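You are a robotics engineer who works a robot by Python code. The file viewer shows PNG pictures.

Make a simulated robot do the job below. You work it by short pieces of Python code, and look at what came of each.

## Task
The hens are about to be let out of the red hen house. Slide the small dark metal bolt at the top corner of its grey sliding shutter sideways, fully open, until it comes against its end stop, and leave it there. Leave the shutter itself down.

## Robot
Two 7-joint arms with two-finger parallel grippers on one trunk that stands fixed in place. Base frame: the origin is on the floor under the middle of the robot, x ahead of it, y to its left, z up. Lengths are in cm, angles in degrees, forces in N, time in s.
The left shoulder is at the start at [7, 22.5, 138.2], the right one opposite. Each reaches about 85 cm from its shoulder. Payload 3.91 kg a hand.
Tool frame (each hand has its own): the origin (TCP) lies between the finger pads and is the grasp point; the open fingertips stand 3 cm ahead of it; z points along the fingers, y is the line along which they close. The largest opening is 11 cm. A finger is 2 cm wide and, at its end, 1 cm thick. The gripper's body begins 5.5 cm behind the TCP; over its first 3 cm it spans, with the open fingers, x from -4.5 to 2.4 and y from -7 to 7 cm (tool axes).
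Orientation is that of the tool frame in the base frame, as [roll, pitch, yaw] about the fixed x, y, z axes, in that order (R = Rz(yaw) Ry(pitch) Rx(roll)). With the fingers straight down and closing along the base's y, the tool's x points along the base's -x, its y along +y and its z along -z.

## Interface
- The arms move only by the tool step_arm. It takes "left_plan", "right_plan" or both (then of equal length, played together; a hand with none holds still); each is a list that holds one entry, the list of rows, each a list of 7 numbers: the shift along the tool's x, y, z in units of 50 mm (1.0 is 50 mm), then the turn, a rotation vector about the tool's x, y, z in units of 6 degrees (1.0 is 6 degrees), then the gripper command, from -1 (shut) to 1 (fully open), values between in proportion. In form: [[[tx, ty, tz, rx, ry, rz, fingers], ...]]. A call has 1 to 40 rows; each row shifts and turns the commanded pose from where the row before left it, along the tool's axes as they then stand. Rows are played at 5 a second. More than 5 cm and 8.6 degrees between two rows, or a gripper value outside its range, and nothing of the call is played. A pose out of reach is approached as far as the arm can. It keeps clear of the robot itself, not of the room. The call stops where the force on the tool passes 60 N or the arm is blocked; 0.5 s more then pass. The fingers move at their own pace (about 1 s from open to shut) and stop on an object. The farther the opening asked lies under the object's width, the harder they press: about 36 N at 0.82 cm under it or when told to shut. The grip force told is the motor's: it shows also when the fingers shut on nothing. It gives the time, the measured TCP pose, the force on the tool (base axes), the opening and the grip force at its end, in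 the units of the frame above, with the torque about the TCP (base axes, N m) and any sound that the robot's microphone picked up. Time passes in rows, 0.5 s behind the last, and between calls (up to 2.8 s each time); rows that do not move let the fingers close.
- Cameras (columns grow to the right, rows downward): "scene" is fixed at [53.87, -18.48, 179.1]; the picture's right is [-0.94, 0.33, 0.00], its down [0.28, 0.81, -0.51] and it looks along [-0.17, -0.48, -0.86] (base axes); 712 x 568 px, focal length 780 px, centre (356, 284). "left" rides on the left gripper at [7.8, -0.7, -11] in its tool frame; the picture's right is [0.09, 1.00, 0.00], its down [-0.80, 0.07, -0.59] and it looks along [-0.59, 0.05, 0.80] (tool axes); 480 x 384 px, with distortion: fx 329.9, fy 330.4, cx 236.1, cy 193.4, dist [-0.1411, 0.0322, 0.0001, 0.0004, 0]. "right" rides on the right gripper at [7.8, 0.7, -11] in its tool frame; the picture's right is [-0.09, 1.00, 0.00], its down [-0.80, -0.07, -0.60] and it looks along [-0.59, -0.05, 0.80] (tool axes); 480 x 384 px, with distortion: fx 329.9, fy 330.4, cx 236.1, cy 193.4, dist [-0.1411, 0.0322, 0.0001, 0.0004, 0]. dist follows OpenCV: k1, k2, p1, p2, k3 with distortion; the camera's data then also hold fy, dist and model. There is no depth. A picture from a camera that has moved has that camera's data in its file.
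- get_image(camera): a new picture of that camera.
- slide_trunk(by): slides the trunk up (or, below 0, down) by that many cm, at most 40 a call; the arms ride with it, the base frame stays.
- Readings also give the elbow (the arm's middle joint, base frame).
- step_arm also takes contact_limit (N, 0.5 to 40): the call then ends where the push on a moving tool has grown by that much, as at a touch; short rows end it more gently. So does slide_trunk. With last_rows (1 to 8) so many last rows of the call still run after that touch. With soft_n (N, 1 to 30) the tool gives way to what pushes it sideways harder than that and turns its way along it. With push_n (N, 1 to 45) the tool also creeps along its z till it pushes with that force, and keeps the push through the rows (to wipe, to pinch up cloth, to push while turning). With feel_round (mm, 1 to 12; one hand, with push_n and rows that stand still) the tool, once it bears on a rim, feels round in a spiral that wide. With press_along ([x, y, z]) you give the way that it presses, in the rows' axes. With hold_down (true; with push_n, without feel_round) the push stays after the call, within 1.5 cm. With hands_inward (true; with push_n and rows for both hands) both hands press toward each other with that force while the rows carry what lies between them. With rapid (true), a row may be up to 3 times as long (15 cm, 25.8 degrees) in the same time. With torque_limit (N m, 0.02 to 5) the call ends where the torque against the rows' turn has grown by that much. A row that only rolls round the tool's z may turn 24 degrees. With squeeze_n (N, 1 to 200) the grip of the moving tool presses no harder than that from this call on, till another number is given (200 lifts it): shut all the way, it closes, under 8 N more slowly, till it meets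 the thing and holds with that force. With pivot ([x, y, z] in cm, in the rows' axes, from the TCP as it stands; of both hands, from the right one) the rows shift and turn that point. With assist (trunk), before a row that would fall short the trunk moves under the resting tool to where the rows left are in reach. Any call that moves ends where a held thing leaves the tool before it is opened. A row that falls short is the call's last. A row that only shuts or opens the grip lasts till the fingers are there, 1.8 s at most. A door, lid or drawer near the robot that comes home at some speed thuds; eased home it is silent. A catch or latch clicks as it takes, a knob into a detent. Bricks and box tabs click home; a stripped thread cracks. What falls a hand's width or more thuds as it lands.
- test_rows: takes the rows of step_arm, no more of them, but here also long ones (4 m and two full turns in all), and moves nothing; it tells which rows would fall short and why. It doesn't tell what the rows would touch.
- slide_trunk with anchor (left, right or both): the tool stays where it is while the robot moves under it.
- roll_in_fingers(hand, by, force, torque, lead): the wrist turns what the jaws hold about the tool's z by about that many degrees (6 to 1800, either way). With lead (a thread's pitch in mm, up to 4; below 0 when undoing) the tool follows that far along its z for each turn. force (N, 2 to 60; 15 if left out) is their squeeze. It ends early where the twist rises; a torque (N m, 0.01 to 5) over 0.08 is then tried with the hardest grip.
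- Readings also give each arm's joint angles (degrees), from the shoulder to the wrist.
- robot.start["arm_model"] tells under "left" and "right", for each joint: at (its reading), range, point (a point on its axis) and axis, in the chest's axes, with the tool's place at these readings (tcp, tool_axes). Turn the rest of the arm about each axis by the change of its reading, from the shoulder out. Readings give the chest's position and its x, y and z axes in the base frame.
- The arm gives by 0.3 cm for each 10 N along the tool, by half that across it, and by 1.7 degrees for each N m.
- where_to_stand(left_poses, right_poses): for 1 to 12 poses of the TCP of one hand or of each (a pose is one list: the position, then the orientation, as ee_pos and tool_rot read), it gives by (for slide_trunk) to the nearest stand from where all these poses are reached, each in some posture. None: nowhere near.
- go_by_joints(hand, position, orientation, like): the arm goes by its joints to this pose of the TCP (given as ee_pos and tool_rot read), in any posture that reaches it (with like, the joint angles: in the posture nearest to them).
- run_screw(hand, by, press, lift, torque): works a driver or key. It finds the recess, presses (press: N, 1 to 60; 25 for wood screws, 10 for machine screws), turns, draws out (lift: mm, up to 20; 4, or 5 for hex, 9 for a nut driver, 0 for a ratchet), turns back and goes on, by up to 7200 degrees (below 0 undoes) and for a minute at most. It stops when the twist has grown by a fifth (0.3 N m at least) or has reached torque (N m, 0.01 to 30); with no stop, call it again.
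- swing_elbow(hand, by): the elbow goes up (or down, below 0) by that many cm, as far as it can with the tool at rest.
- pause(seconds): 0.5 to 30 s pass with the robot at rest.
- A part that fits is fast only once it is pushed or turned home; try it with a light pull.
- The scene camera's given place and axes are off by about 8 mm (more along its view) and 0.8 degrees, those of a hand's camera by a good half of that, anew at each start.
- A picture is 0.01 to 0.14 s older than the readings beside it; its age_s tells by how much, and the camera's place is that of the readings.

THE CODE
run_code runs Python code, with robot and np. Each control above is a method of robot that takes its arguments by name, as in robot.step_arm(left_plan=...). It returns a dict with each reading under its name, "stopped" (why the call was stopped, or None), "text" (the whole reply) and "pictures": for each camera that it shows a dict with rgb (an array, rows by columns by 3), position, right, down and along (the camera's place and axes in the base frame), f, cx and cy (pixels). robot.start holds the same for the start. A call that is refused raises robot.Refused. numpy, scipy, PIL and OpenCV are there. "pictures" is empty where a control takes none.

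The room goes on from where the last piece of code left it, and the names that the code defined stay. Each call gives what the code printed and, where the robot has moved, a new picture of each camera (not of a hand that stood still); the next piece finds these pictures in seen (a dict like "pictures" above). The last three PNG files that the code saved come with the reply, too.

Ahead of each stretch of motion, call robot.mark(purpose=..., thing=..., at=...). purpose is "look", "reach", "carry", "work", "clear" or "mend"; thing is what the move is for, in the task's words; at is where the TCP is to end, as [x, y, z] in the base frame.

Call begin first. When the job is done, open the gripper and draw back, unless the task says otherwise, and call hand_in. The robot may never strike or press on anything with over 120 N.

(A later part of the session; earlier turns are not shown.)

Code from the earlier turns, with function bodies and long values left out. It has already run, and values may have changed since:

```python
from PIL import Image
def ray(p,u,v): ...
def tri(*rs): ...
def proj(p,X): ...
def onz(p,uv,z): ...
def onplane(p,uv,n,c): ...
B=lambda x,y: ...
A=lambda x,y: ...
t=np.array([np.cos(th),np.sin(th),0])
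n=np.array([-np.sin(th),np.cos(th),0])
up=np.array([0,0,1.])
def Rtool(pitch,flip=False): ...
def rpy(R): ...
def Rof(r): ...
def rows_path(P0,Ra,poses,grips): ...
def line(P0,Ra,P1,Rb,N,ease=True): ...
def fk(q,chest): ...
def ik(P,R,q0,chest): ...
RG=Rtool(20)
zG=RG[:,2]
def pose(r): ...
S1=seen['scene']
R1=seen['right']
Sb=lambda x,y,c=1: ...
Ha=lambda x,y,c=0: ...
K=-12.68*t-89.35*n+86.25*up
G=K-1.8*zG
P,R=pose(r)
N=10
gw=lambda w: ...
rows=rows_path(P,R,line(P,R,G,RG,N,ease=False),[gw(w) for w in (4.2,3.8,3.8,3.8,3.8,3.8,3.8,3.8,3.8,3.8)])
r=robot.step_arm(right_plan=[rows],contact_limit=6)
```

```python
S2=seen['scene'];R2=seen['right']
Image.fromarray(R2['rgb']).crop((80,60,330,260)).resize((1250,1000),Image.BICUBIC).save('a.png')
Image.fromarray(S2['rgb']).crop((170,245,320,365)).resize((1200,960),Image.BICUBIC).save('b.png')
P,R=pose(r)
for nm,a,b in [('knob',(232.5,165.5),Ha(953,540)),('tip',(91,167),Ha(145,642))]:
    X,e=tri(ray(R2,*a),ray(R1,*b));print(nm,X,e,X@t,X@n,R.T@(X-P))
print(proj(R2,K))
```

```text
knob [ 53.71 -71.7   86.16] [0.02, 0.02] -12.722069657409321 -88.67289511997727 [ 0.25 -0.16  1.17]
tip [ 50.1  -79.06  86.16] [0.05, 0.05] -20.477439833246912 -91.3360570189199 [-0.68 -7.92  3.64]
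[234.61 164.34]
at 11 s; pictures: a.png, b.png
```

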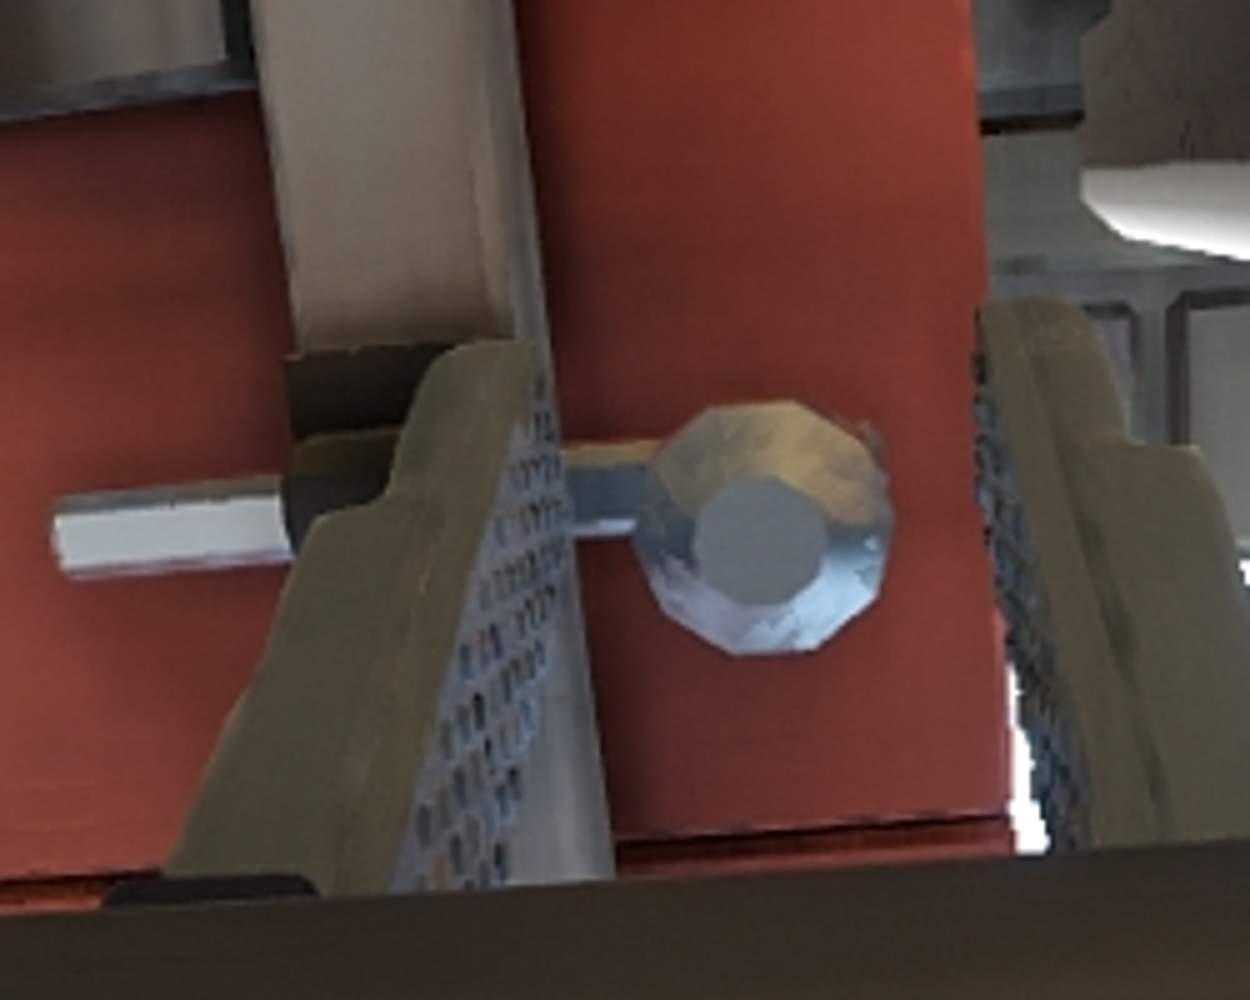

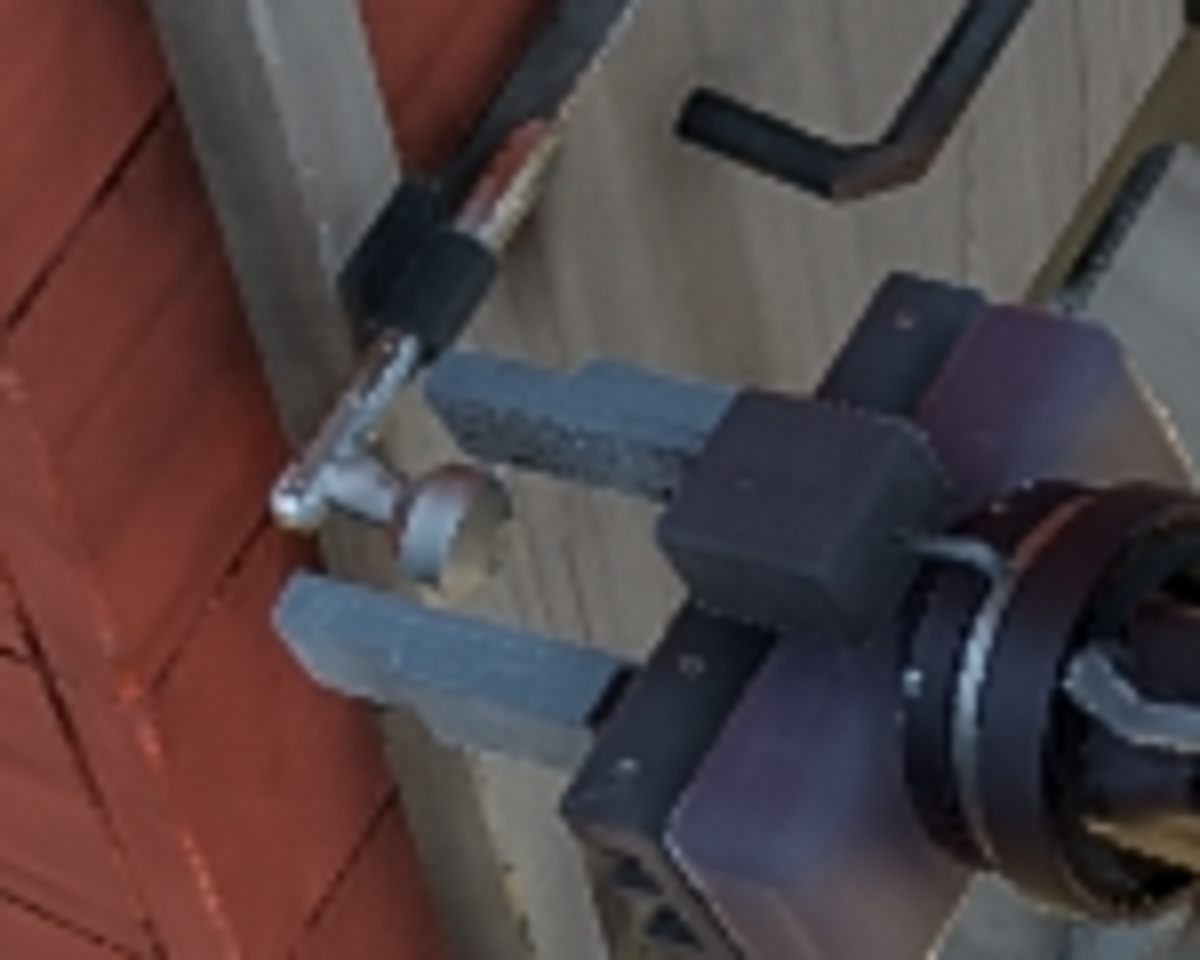

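```python
def show(r):
    print(r['stopped']);print('\n'.join(l for l in r['text'].split('\n') if not l.startswith(('left','chest','trunk'))))
    P,R=pose(r);F=np.array(r['right_wrist_force']);print('t,n,z',P@t,P@n,P[2],'F t,n,z',F@t,F@n,F[2])
r=robot.step_arm(right_plan=[[[0,0,0,0,0,0,-1]]],squeeze_n=25);show(r)
P,R=pose(r);Pg=P.copy()
if 1.6<r['right_width']<2.5 and r['stopped'] is None:
    robot.mark(purpose="work",thing="small metal bolt, slid open to its end stop",at=[float(v) for v in P+3.0*t])
    N=17
    rows=rows_path(P,R,line(P,R,P+0.3*N*t,R,N,ease=False),[-1]*N)
    r=robot.step_arm(right_plan=[rows],contact_limit=12);show(r)
    print('slid',(pose(r)[0]-Pg)@t)
```

```text
None
time_s: 12.8
right_ee_pos: [53.07, -70.71, 86.83]
right_tool_rot: [-179.9, 70.4, 135.2]
right_wrist_force: [-0.8, 1.6, 1.4]
right_mean force: [-0.37, 0.81, 0.74]
right_torque: [0.03, 0.02, -0.02]
right_width: 2.11
right_gripper_force: 21.6
right_joint angles: [54.2, 76.0, -101.2, 68.4, 16.1, -35.1, 114.7]
right_elbow: [14.18, -51.16, 117.37]
right joints allow a turn about the tool's z of: [60.0, -300.0]
t,n,z -12.473363620130685 -87.52567737527085 86.83 F t,n,z 0.5656854249492379 1.6970562748477143 1.4
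stopped in row 14 (right hand): the force on the tool changed by as much as was asked; the commanded pose now lies on the row's line, as far along as the tool got
time_s: 16.1
right_ee_pos: [55.03, -68.8, 86.99]
right_tool_rot: [-178.6, 70.4, 135.9]
right_wrist_force: [-5.4, -0.6, 1.4]
right_torque: [-0.03, 0.0, 0.01]
right_width: 2.11
right_gripper_force: 21.2
right_joint angles: [54.6, 73.4, -99.2, 68.5, 14.0, -38.3, 113.4]
right_elbow: [15.41, -50.53, 116.77]
right joints allow a turn about the tool's z of: [70.0, -310.0]
stopped in row 14 (right hand): the force on the tool changed by as much as was asked; the commanded pose now lies on the row's line, as far along as the tool got
t,n,z -9.736860376938747 -87.56103271433018 86.99 F t,n,z -4.242640687119286 3.394112549695428 1.4
slid 2.736503243191937
at 16 s; pictures: scene, right
```

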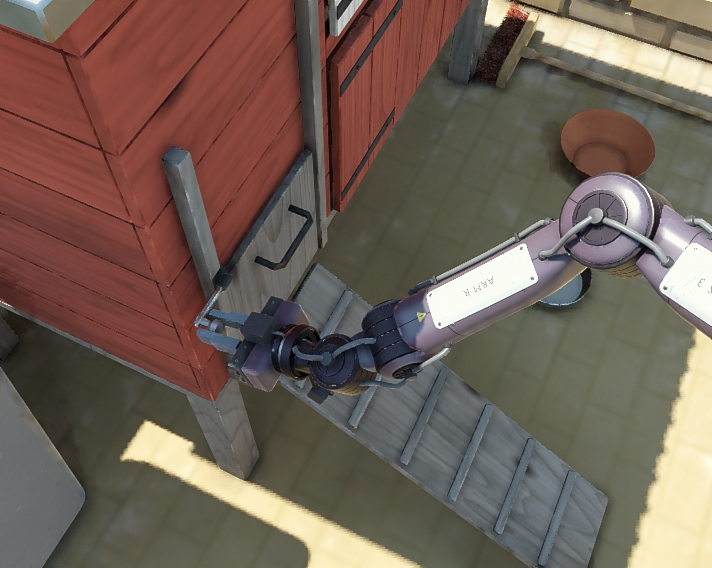

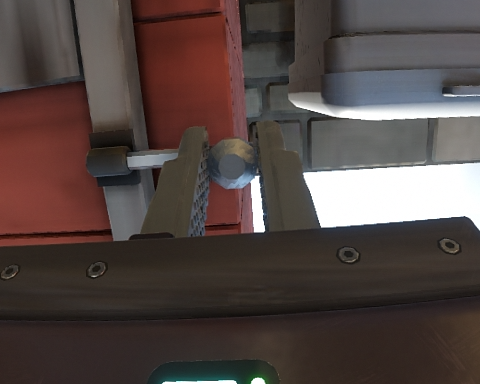

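```python
S3=seen['scene'];R3=seen['right']
Image.fromarray(R3['rgb']).crop((50,60,300,260)).resize((1250,1000),Image.BICUBIC).save('a.png')
Image.fromarray(S3['rgb']).crop((170,245,320,365)).resize((1200,960),Image.BICUBIC).save('b.png')
```

```text
at 16 s; pictures: a.png, b.png
```

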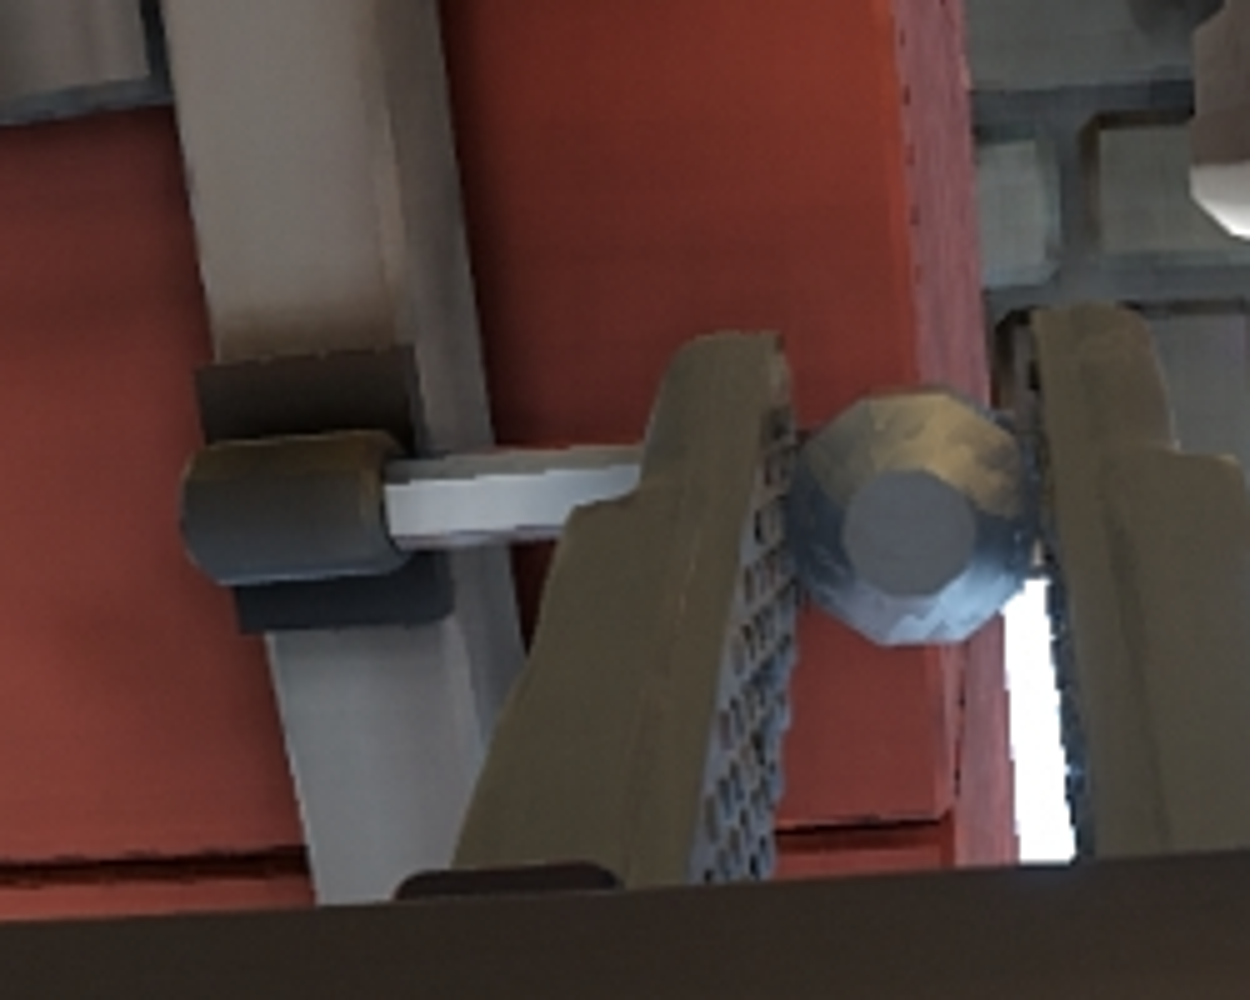

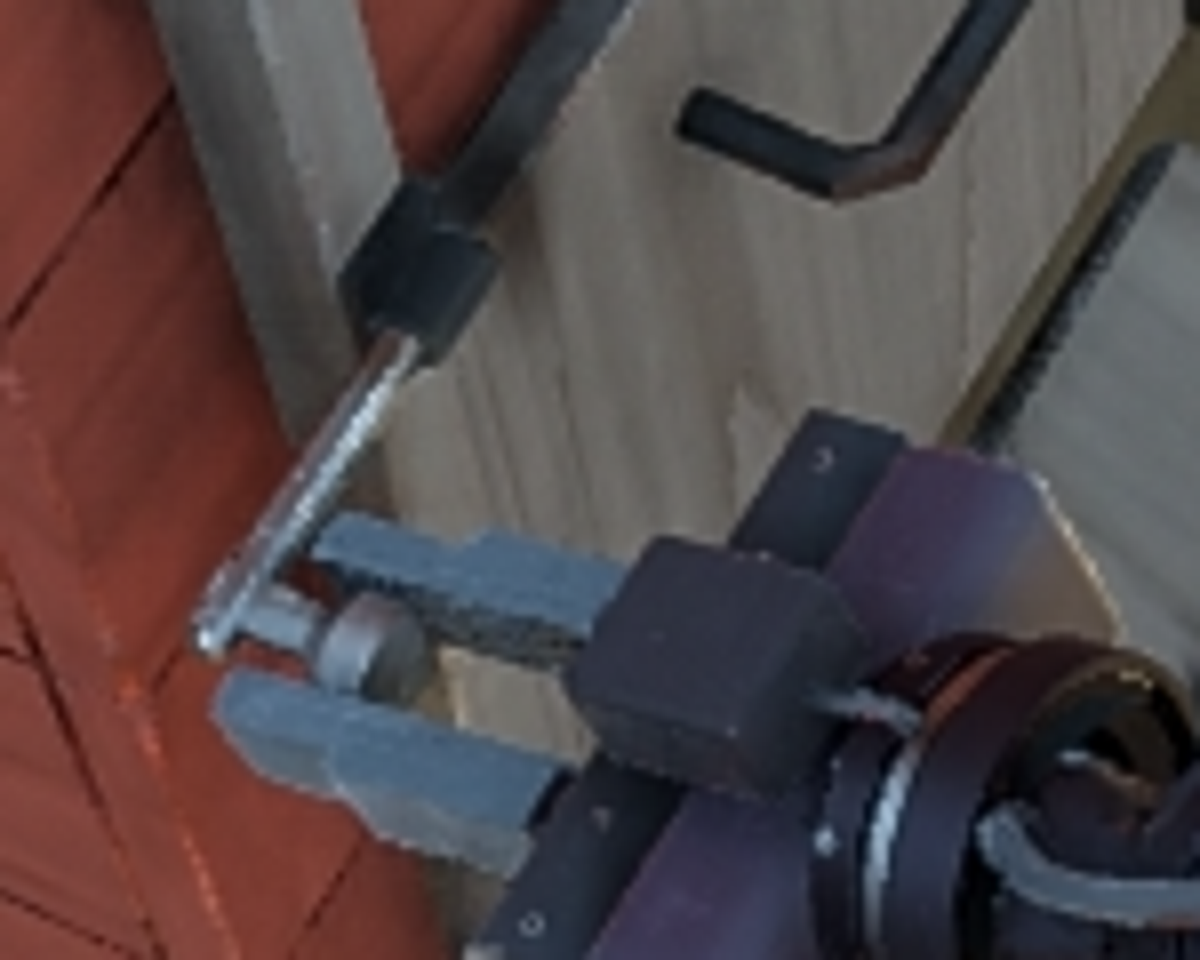

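```python
P,R=pose(r);P1=P.copy()
robot.mark(purpose="work",thing="small metal bolt, pressed home against its end stop",at=[float(v) for v in P+0.1*t])
N=7
rows=rows_path(P,R,line(P,R,P+0.15*N*t,R,N,ease=False),[-1]*N)
r=robot.step_arm(right_plan=[rows],contact_limit=16);show(r)
print('further',(pose(r)[0]-P1)@t)
```

```text
None
time_s: 18.0
right_ee_pos: [55.05, -68.79, 86.99]
right_tool_rot: [-177.9, 70.2, 136.3]
right_wrist_force: [-15.8, -9.2, 1.3]
right_torque: [-0.04, -0.04, -0.02]
right_width: 2.13
right_gripper_force: 21.4
right_joint angles: [54.6, 72.9, -98.6, 68.3, 13.2, -38.6, 113.1]
right_elbow: [15.72, -50.72, 116.95]
right joints allow a turn about the tool's z of: [300.0, -310.0]
t,n,z -9.715647173503159 -87.56810378214205 86.99 F t,n,z -17.67766952966369 4.666904755831213 1.3
further 0.02121320343558718
at 18 s; pictures: scene
```

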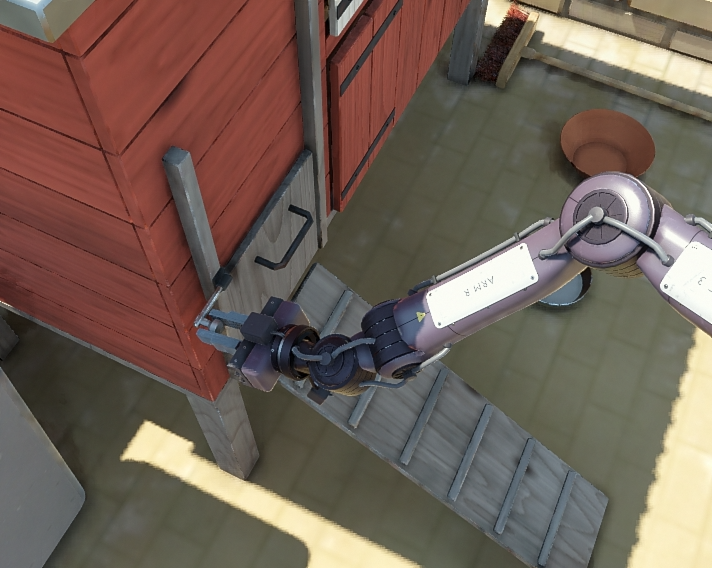

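```python
P,R=pose(r)
E=P+1.0*t-14*R[:,2]
robot.mark(purpose="clear",thing="small metal bolt",at=[float(v) for v in E])
steps=[0.6,1.2,1.8,2.2,2.4,2.2,1.8,1.2,0.6]
gs=[gw(w) for w in (6.5,6.5,7,8,9.5,11,11,11,11)]
rows=[[0,0,0,0,0,0,gw(6.5)]]+[[0,0,-s/5,0,0,0,g] for s,g in zip(steps,gs)]
r=robot.step_arm(right_plan=[rows]);show(r)
S4=robot.get_image(camera='scene')['pictures']['scene'];R4=robot.get_image(camera='right')['pictures']['right']
Image.fromarray(R4['rgb']).crop((80,0,280,160)).resize((1200,960),Image.BICUBIC).save('a.png')
Image.fromarray(S4['rgb']).crop((170,245,320,365)).resize((1200,960),Image.BICUBIC).save('b.png')
```

```text
None
time_s: 22.0
right_ee_pos: [46.67, -58.67, 91.55]
right_tool_rot: [-179.9, 70.0, 134.8]
right_wrist_force: [0.4, -1.3, -0.9]
right_torque: [-0.03, -0.01, -0.02]
right_width: 10.99
right_gripper_force: 0.2
right_joint angles: [50.6, 90.4, -99.2, 104.8, 28.5, -55.0, 99.6]
right_elbow: [8.1, -52.67, 121.67]
right joints allow a turn about the tool's z of: [70.0, -270.0]
t,n,z -8.485281374238562 -74.48662833019092 91.55 F t,n,z -0.6363961030678926 -1.2020815280171309 -0.9
at 22 s; pictures: scene, right, a.png, b.png
```

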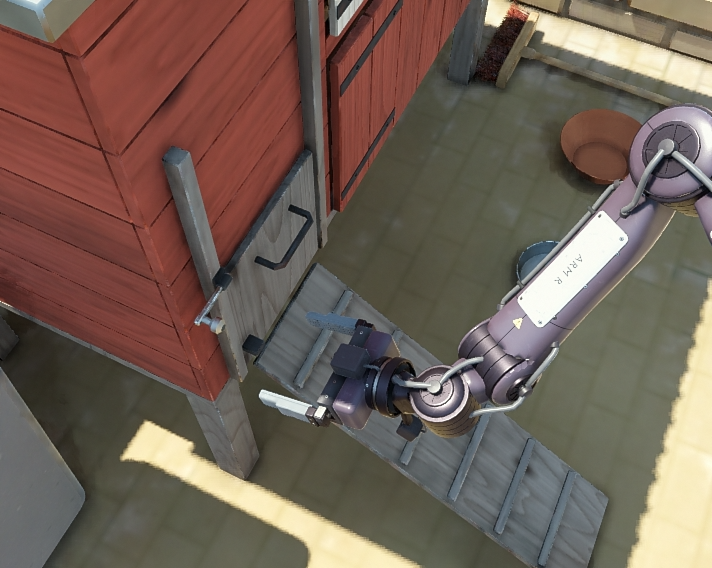

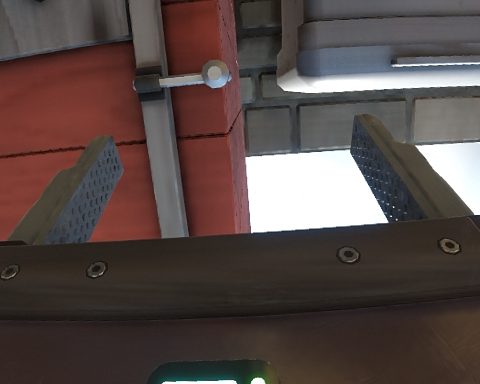

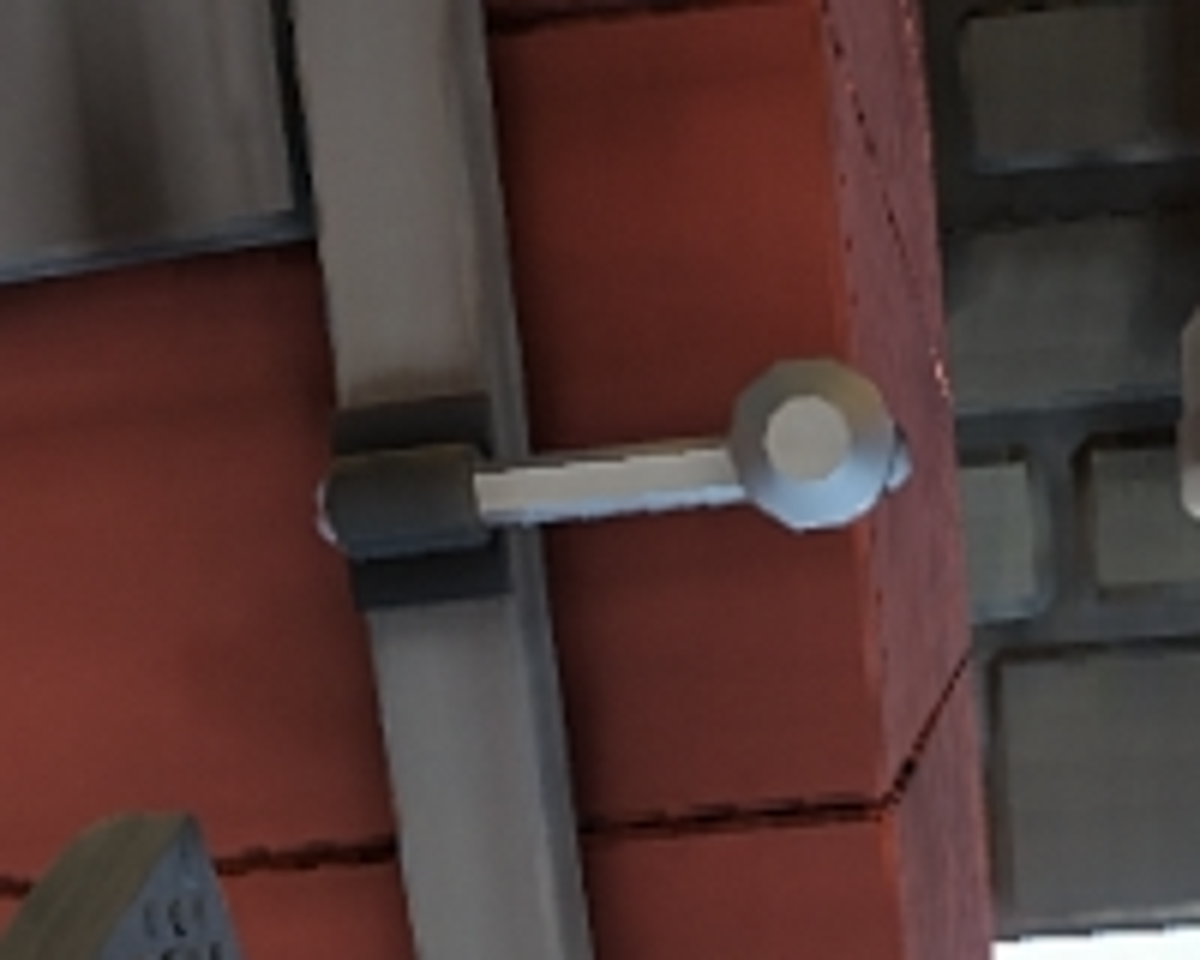

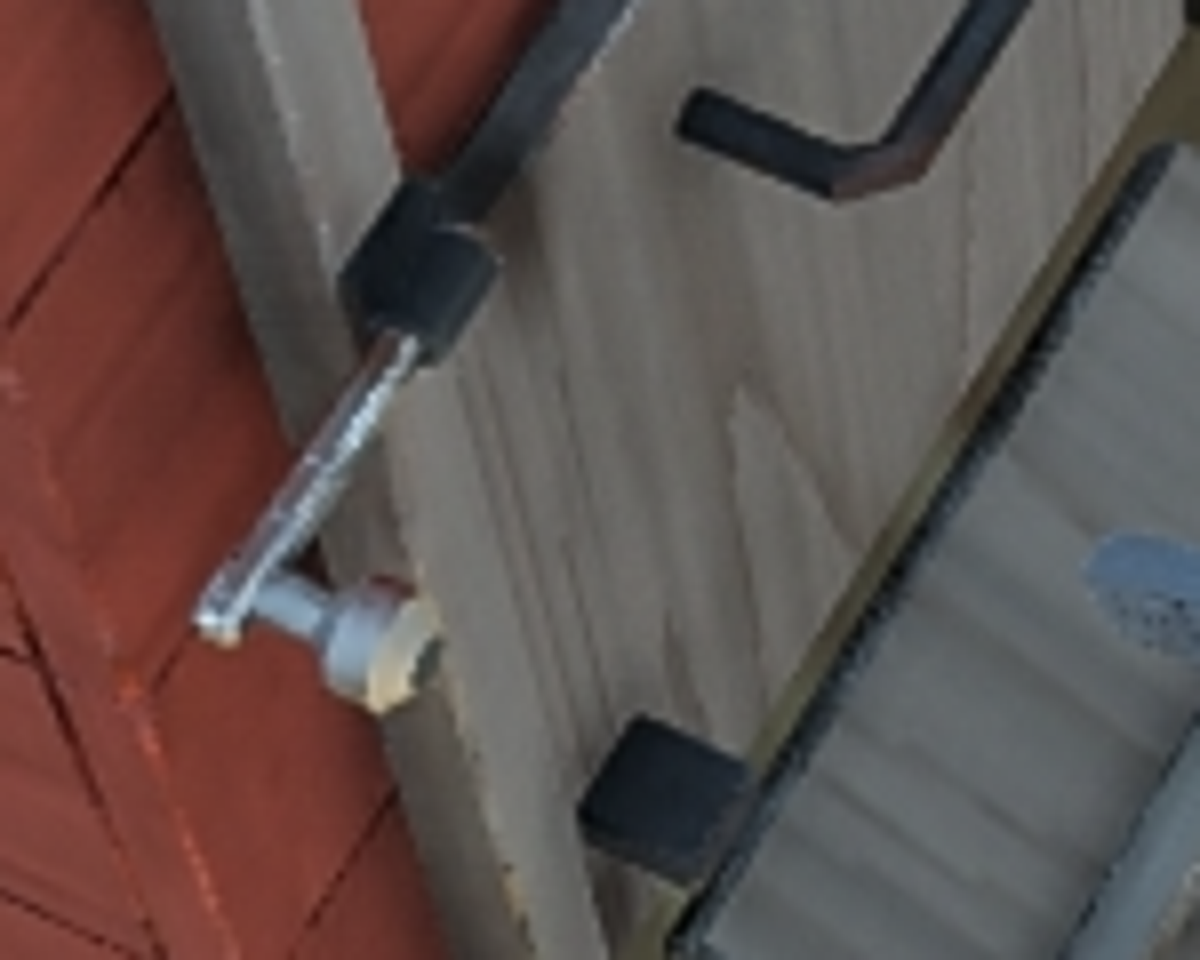

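```python
Ss=[robot.get_image(camera='scene')['pictures']['scene']['rgb'].astype(float) for _ in range(4)]
Sm=np.mean(Ss,0).astype(np.uint8)
box=(188,295,236,343)
from PIL import ImageDraw
ims=[Image.fromarray(x).crop(box).resize((672,672),Image.BICUBIC) for x in (S3['rgb'],Sm)]
W=Image.new('RGB',(1344,672))
for i,x in enumerate(ims):
    d=ImageDraw.Draw(x)
    for k in range(0,672,56):
        d.line([(k,0),(k,672)],fill=(0,255,0),width=1);d.line([(0,k),(672,k)],fill=(0,255,0),width=1)
    W.paste(x,(672*i,0))
W.save('a.png')
# hand camera measurements, knob relative to guide
def tn(p,uv,c): 
    X=onplane(p,uv,n,c);return round(X@t,2),round(X[2],2)
for kn,gn in ((-88.4,-91.0),(-88.7,-91.3),(-88.1,-90.7)):
    print('R1 face',tn(R1,Ha(948,533),kn),'guide out',tn(R1,Ha(660,590),gn),'in',tn(R1,Ha(420,615),gn))
    print('R3 face',tn(R3,(50+911/5,60+532/5),kn),'guide out',tn(R3,(50+385/5,60+505/5),gn),'in',tn(R3,(50+183/5,60+515/5),gn))
    print('R4 face',tn(R4,(80+807/6,437/6),kn),'guide out',tn(R4,(80+476/6,497/6),gn),'in',tn(R4,(80+326/6,508/6),gn))
Image.fromarray(R4['rgb']).crop((120,45,240,115)).resize((1440,840),Image.BICUBIC).save('b.png')
```

```text
R1 face (np.float64(-12.73), np.float64(86.12)) guide out (np.float64(-15.45), np.float64(86.23)) in (np.float64(-17.7), np.float64(86.24))
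R3 face (np.float64(-9.99), np.float64(86.23)) guide out (np.float64(-15.62), np.float64(86.11)) in (np.float64(-17.89), np.float64(86.04))
R4 face (np.float64(-10.33), np.float64(86.03)) guide out (np.float64(-15.48), np.float64(86.19)) in (np.float64(-17.76), np.float64(86.1))
R1 face (np.float64(-12.74), np.float64(86.1)) guide out (np.float64(-15.49), np.float64(86.22)) in (np.float64(-17.76), np.float64(86.22))
R3 face (np.float64(-10.01), np.float64(86.3)) guide out (np.float64(-15.74), np.float64(86.17)) in (np.float64(-18.05), np.float64(86.1))
R4 face (np.float64(-10.35), np.float64(86.0)) guide out (np.float64(-15.56), np.float64(86.17)) in (np.float64(-17.86), np.float64(86.08))
R1 face (np.float64(-12.73), np.float64(86.14)) guide out (np.float64(-15.41), np.float64(86.25)) in (np.float64(-17.63), np.float64(86.25))
R3 face (np.float64(-9.97), np.float64(86.17)) guide out (np.float64(-15.5), np.float64(86.06)) in (np.float64(-17.73), np.float64(85.99))
R4 face (np.float64(-10.3), np.float64(86.05)) guide out (np.float64(-15.4), np.float64(86.21)) in (np.float64(-17.66), np.float64(86.12))
at 22 s; pictures: a.png, b.png
```

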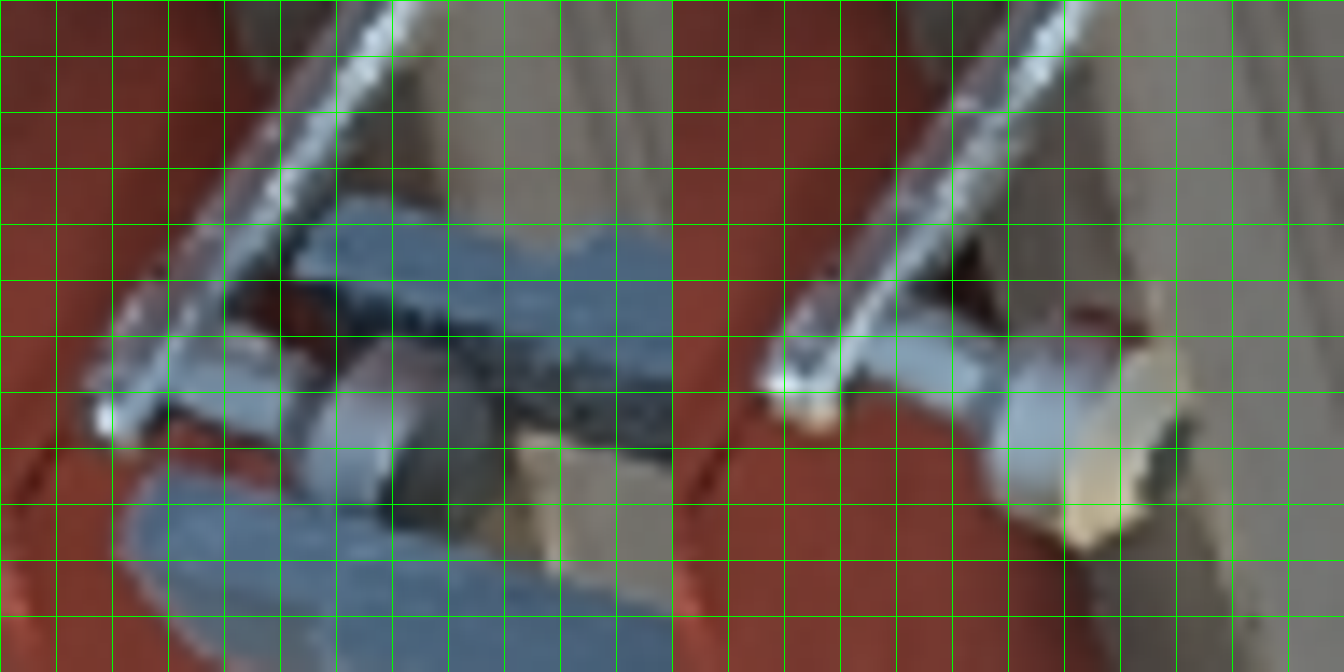

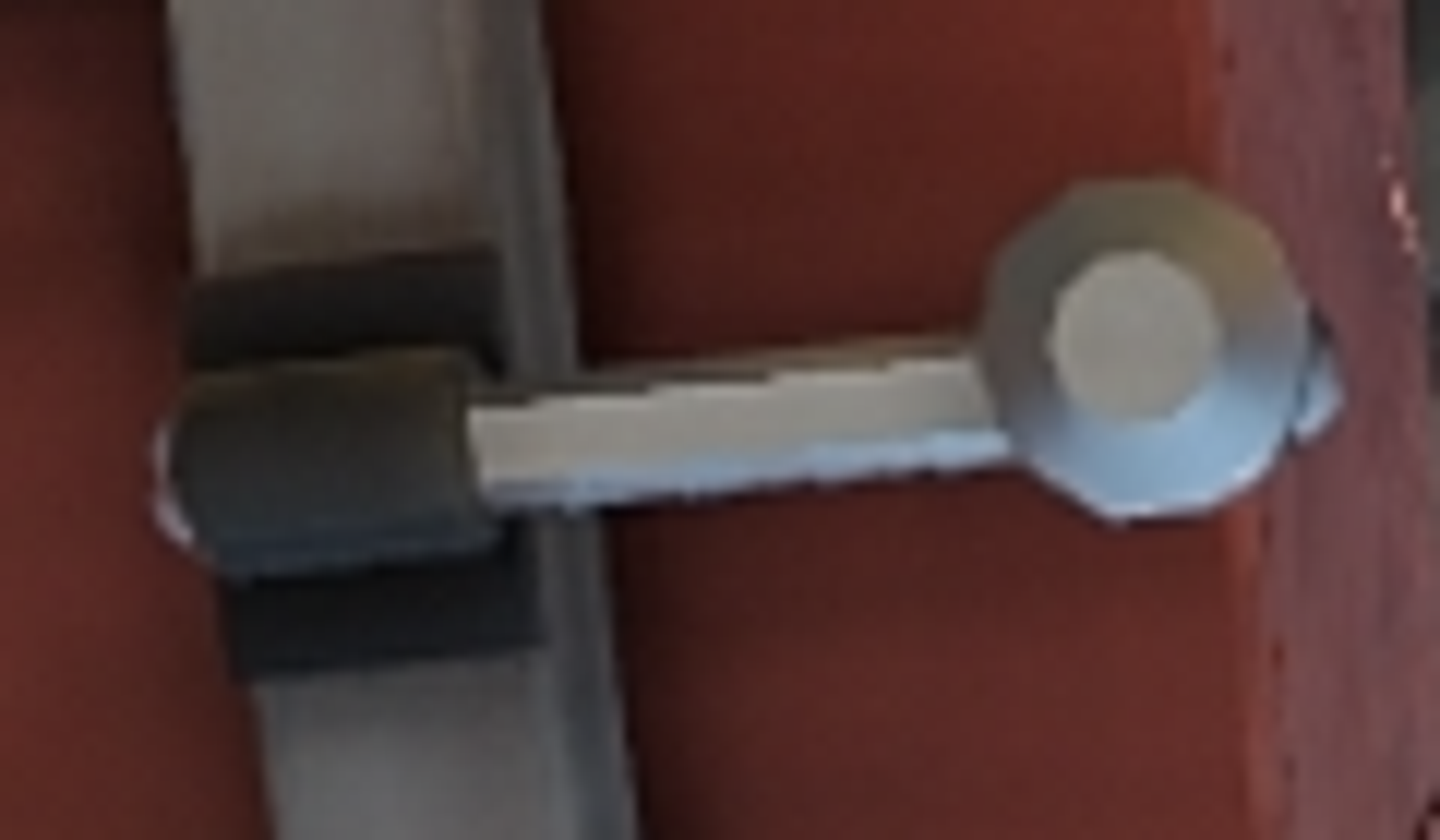

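```python
P,R=pose(r)
G2=-9.45*t-87.5*n+86.85*up
robot.mark(purpose="mend",thing="small metal bolt, nudged back onto its end stop",at=[float(v) for v in G2+1.0*t])
N=11
ws=[9,7,5.5]+[4.6]*8
rows=rows_path(P,R,line(P,R,G2,RG,N),[gw(w) for w in ws])
r=robot.step_arm(right_plan=[rows]);show(r)
R5=robot.get_image(camera='right')['pictures']['right']
if r['stopped'] is None and np.linalg.norm(r['right_wrist_force'])<4:
    P,R=pose(r)
    dist=-8.0-P@t
    N=11
    rows=[[0,float(dist/N/5),0,0,0,0,gw(4.6)]]*N
    r=robot.step_arm(right_plan=[rows],contact_limit=7);show(r)
    R6=robot.get_image(camera='right')['pictures']['right'];S6=robot.get_image(camera='scene')['pictures']['scene']
    Image.fromarray(R5['rgb']).crop((50,60,300,260)).resize((1250,1000),Image.BICUBIC).save('a.png')
    Image.fromarray(R6['rgb']).crop((50,60,300,260)).resize((1250,1000),Image.BICUBIC).save('b.png')
def cmp(lst,name):
    W=Image.new('RGB',(480*len(lst),480))
    for i,a in enumerate(lst):
        x=Image.fromarray(a).crop((188,300,228,340)).resize((480,480),Image.BICUBIC)
        d=ImageDraw.Draw(x)
        for k in range(0,480,48):
            d.line([(k,0),(k,480)],fill=(0,255,0),width=1);d.line([(0,k),(480,k)],fill=(0,255,0),width=1)
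        W.paste(x,(480*i,0))
    W.save(name)
cmp([S3['rgb'],Sm,S6['rgb']],'c.png')
```

```text
None
time_s: 24.7
right_ee_pos: [55.01, -68.48, 86.82]
right_tool_rot: [179.7, 70.2, 134.7]
right_wrist_force: [-0.6, 0.2, 1.1]
right_torque: [-0.03, 0.01, -0.01]
right_width: 4.7
right_gripper_force: 0.1
right_joint angles: [54.3, 73.7, -98.6, 69.0, 14.0, -37.8, 113.4]
right_elbow: [15.11, -50.38, 116.77]
right joints allow a turn about the tool's z of: [70.0, -300.0]
t,n,z -9.524728342582794 -87.32061640872675 86.82 F t,n,z -0.282842712474619 0.565685424949238 1.1
stopped in row 11 (right hand): the force on the tool changed by as much as was asked; the commanded pose now lies on the row's line, as far along as the tool got
time_s: 27.7
right_ee_pos: [55.8, -67.92, 86.9]
right_tool_rot: [-179.8, 69.9, 134.9]
right_wrist_force: [-3.9, -2.6, -1.4]
right_torque: [0.01, -0.01, -0.07]
right_width: 4.54
right_gripper_force: 2.5
right_joint angles: [54.3, 72.7, -97.6, 69.0, 13.2, -38.9, 113.0]
right_elbow: [15.52, -50.5, 116.72]
right joints allow a turn about the tool's z of: [300.0, -310.0]
stopped in row 11 (right hand): the force on the tool changed by as much as was asked; the commanded pose now lies on the row's line, as far along as the tool got
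t,n,z -8.570134187980953 -87.48325096839966 86.9 F t,n,z -4.596194077712559 0.9192388155425115 -1.4
at 28 s; pictures: scene, right, a.png, b.png, c.png
```

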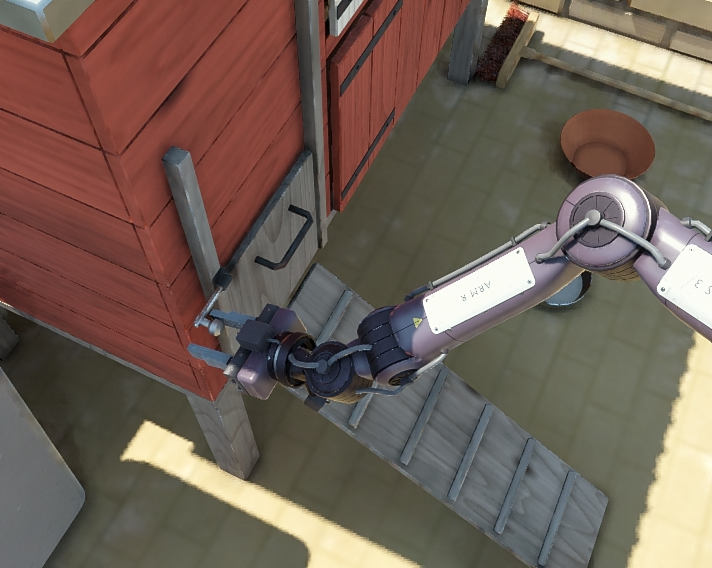

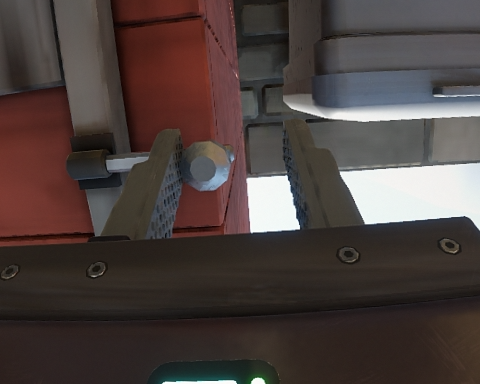

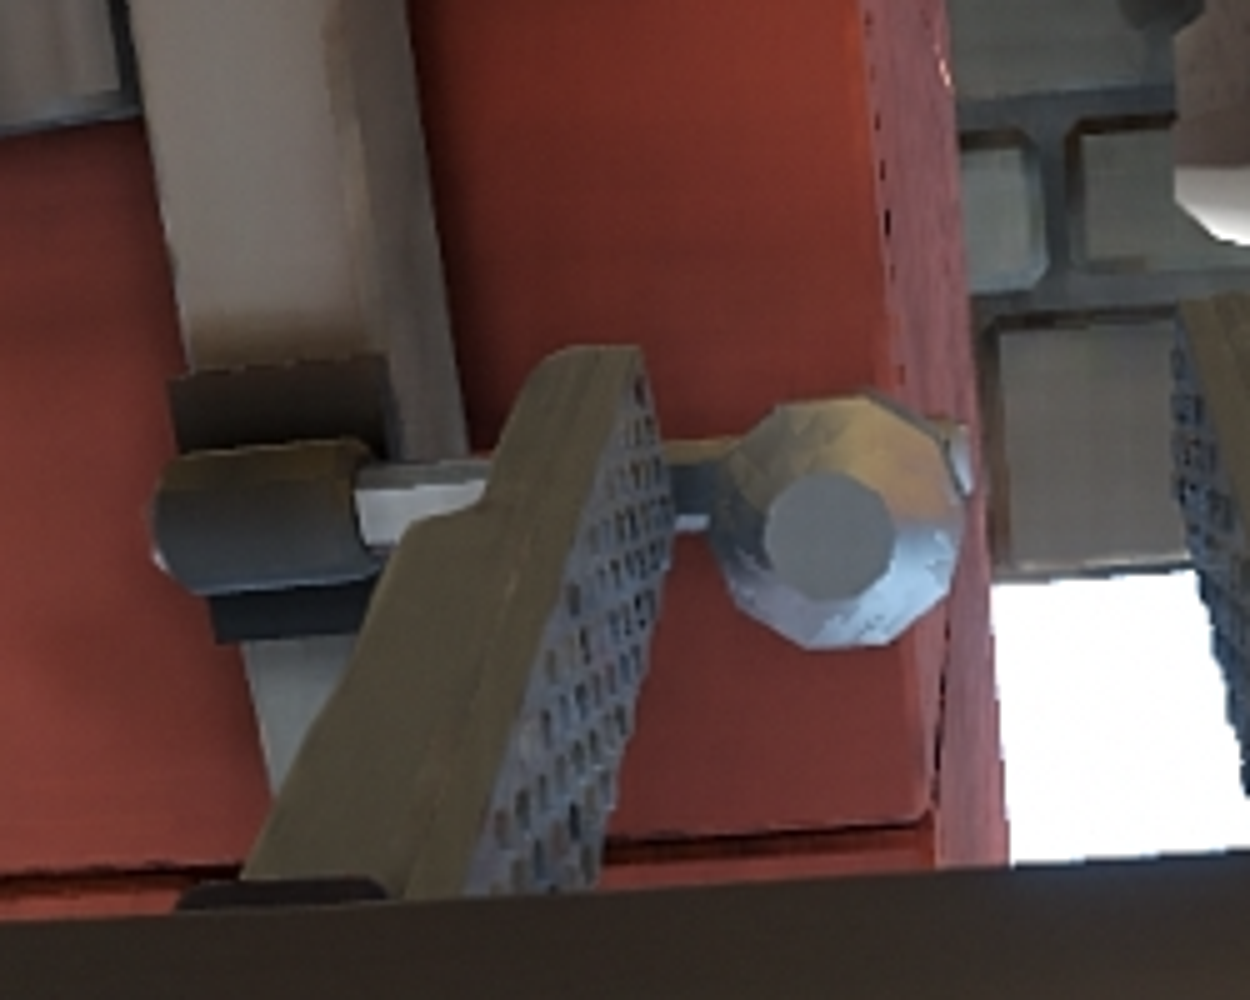

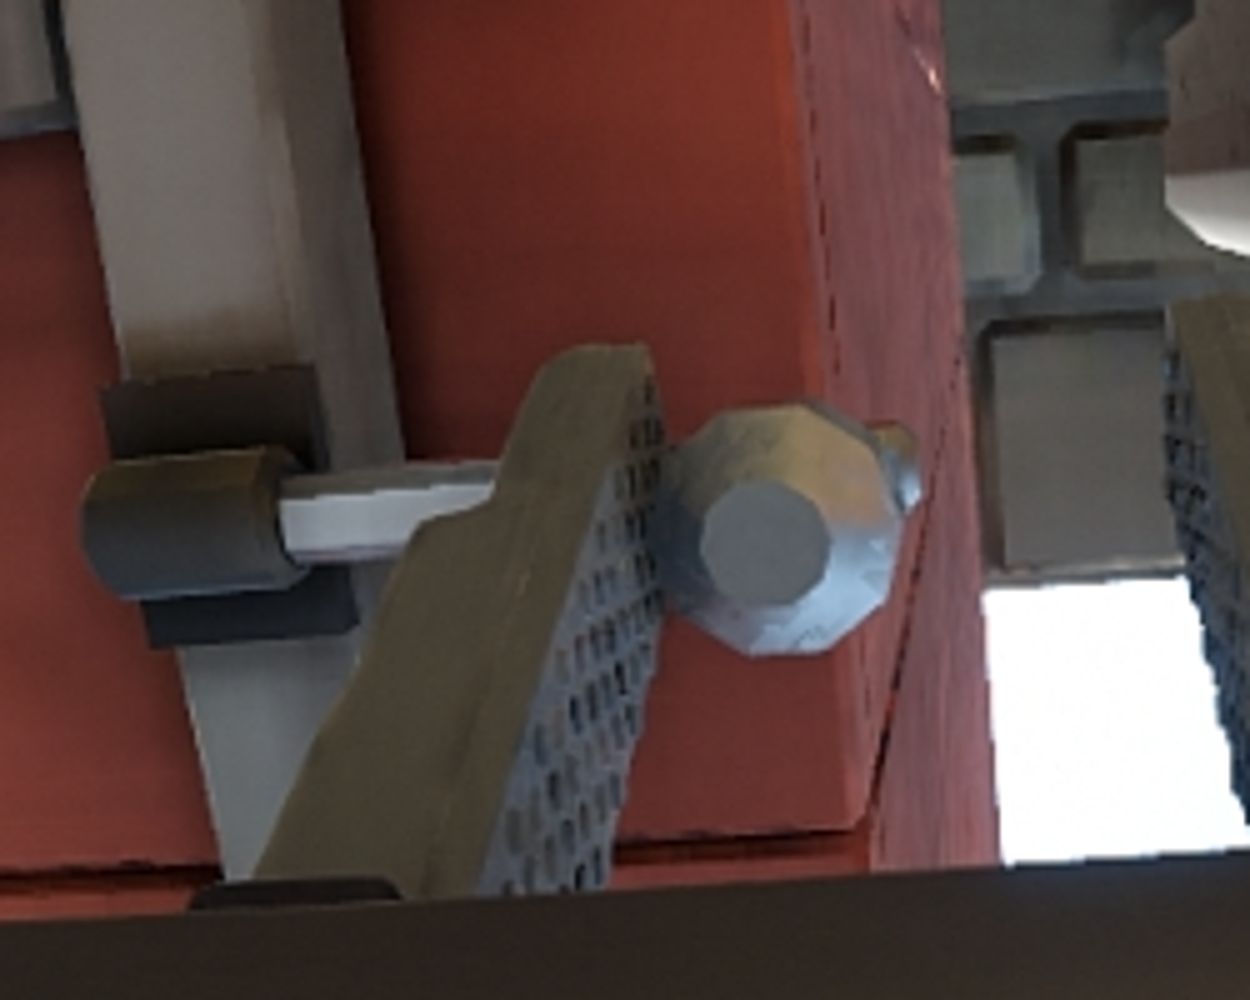

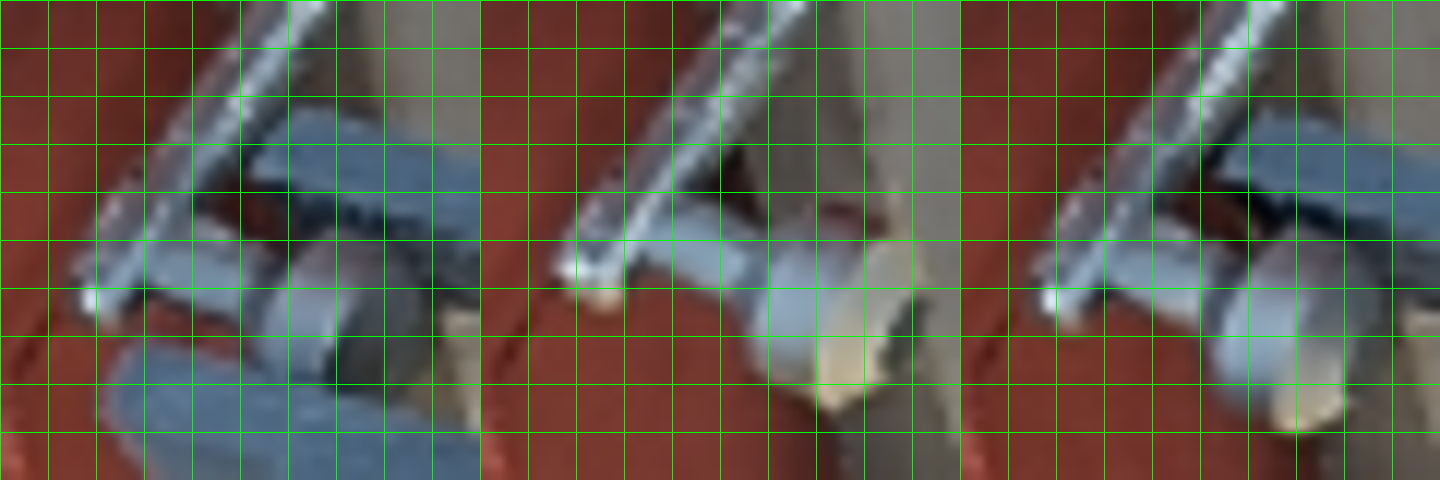

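```python
P,R=pose(r)
robot.mark(purpose="clear",thing="small metal bolt",at=[float(v) for v in P-0.9*t])
rows=[[0,-s/5,0,0,0,0,gw(4.6)] for s in (0.08,0.1,0.12,0.15,0.2,0.25)]
r=robot.step_arm(right_plan=[rows]);show(r)
R7=robot.get_image(camera='right')['pictures']['right'];S7=robot.get_image(camera='scene')['pictures']['scene']
Image.fromarray(R7['rgb']).crop((50,60,300,260)).resize((1250,1000),Image.BICUBIC).save('b.png')
cmp([Sm,S6['rgb'],S7['rgb']],'c.png')
```

```text
None
time_s: 29.4
right_ee_pos: [55.28, -68.36, 87.03]
right_tool_rot: [179.5, 70.1, 134.4]
right_wrist_force: [-0.1, 1.1, -0.4]
right_torque: [0.02, -0.01, 0.01]
right_width: 4.48
right_gripper_force: 0.0
right_joint angles: [53.8, 73.5, -97.6, 69.1, 13.8, -38.0, 113.1]
right_elbow: [15.27, -50.86, 116.68]
right joints allow a turn about the tool's z of: [70.0, -310.0]
t,n,z -9.24895669792003 -87.42668242590474 87.03 F t,n,z 0.7071067811865475 0.8485281374238571 -0.4
at 29 s; pictures: scene, right, b.png, c.png
```

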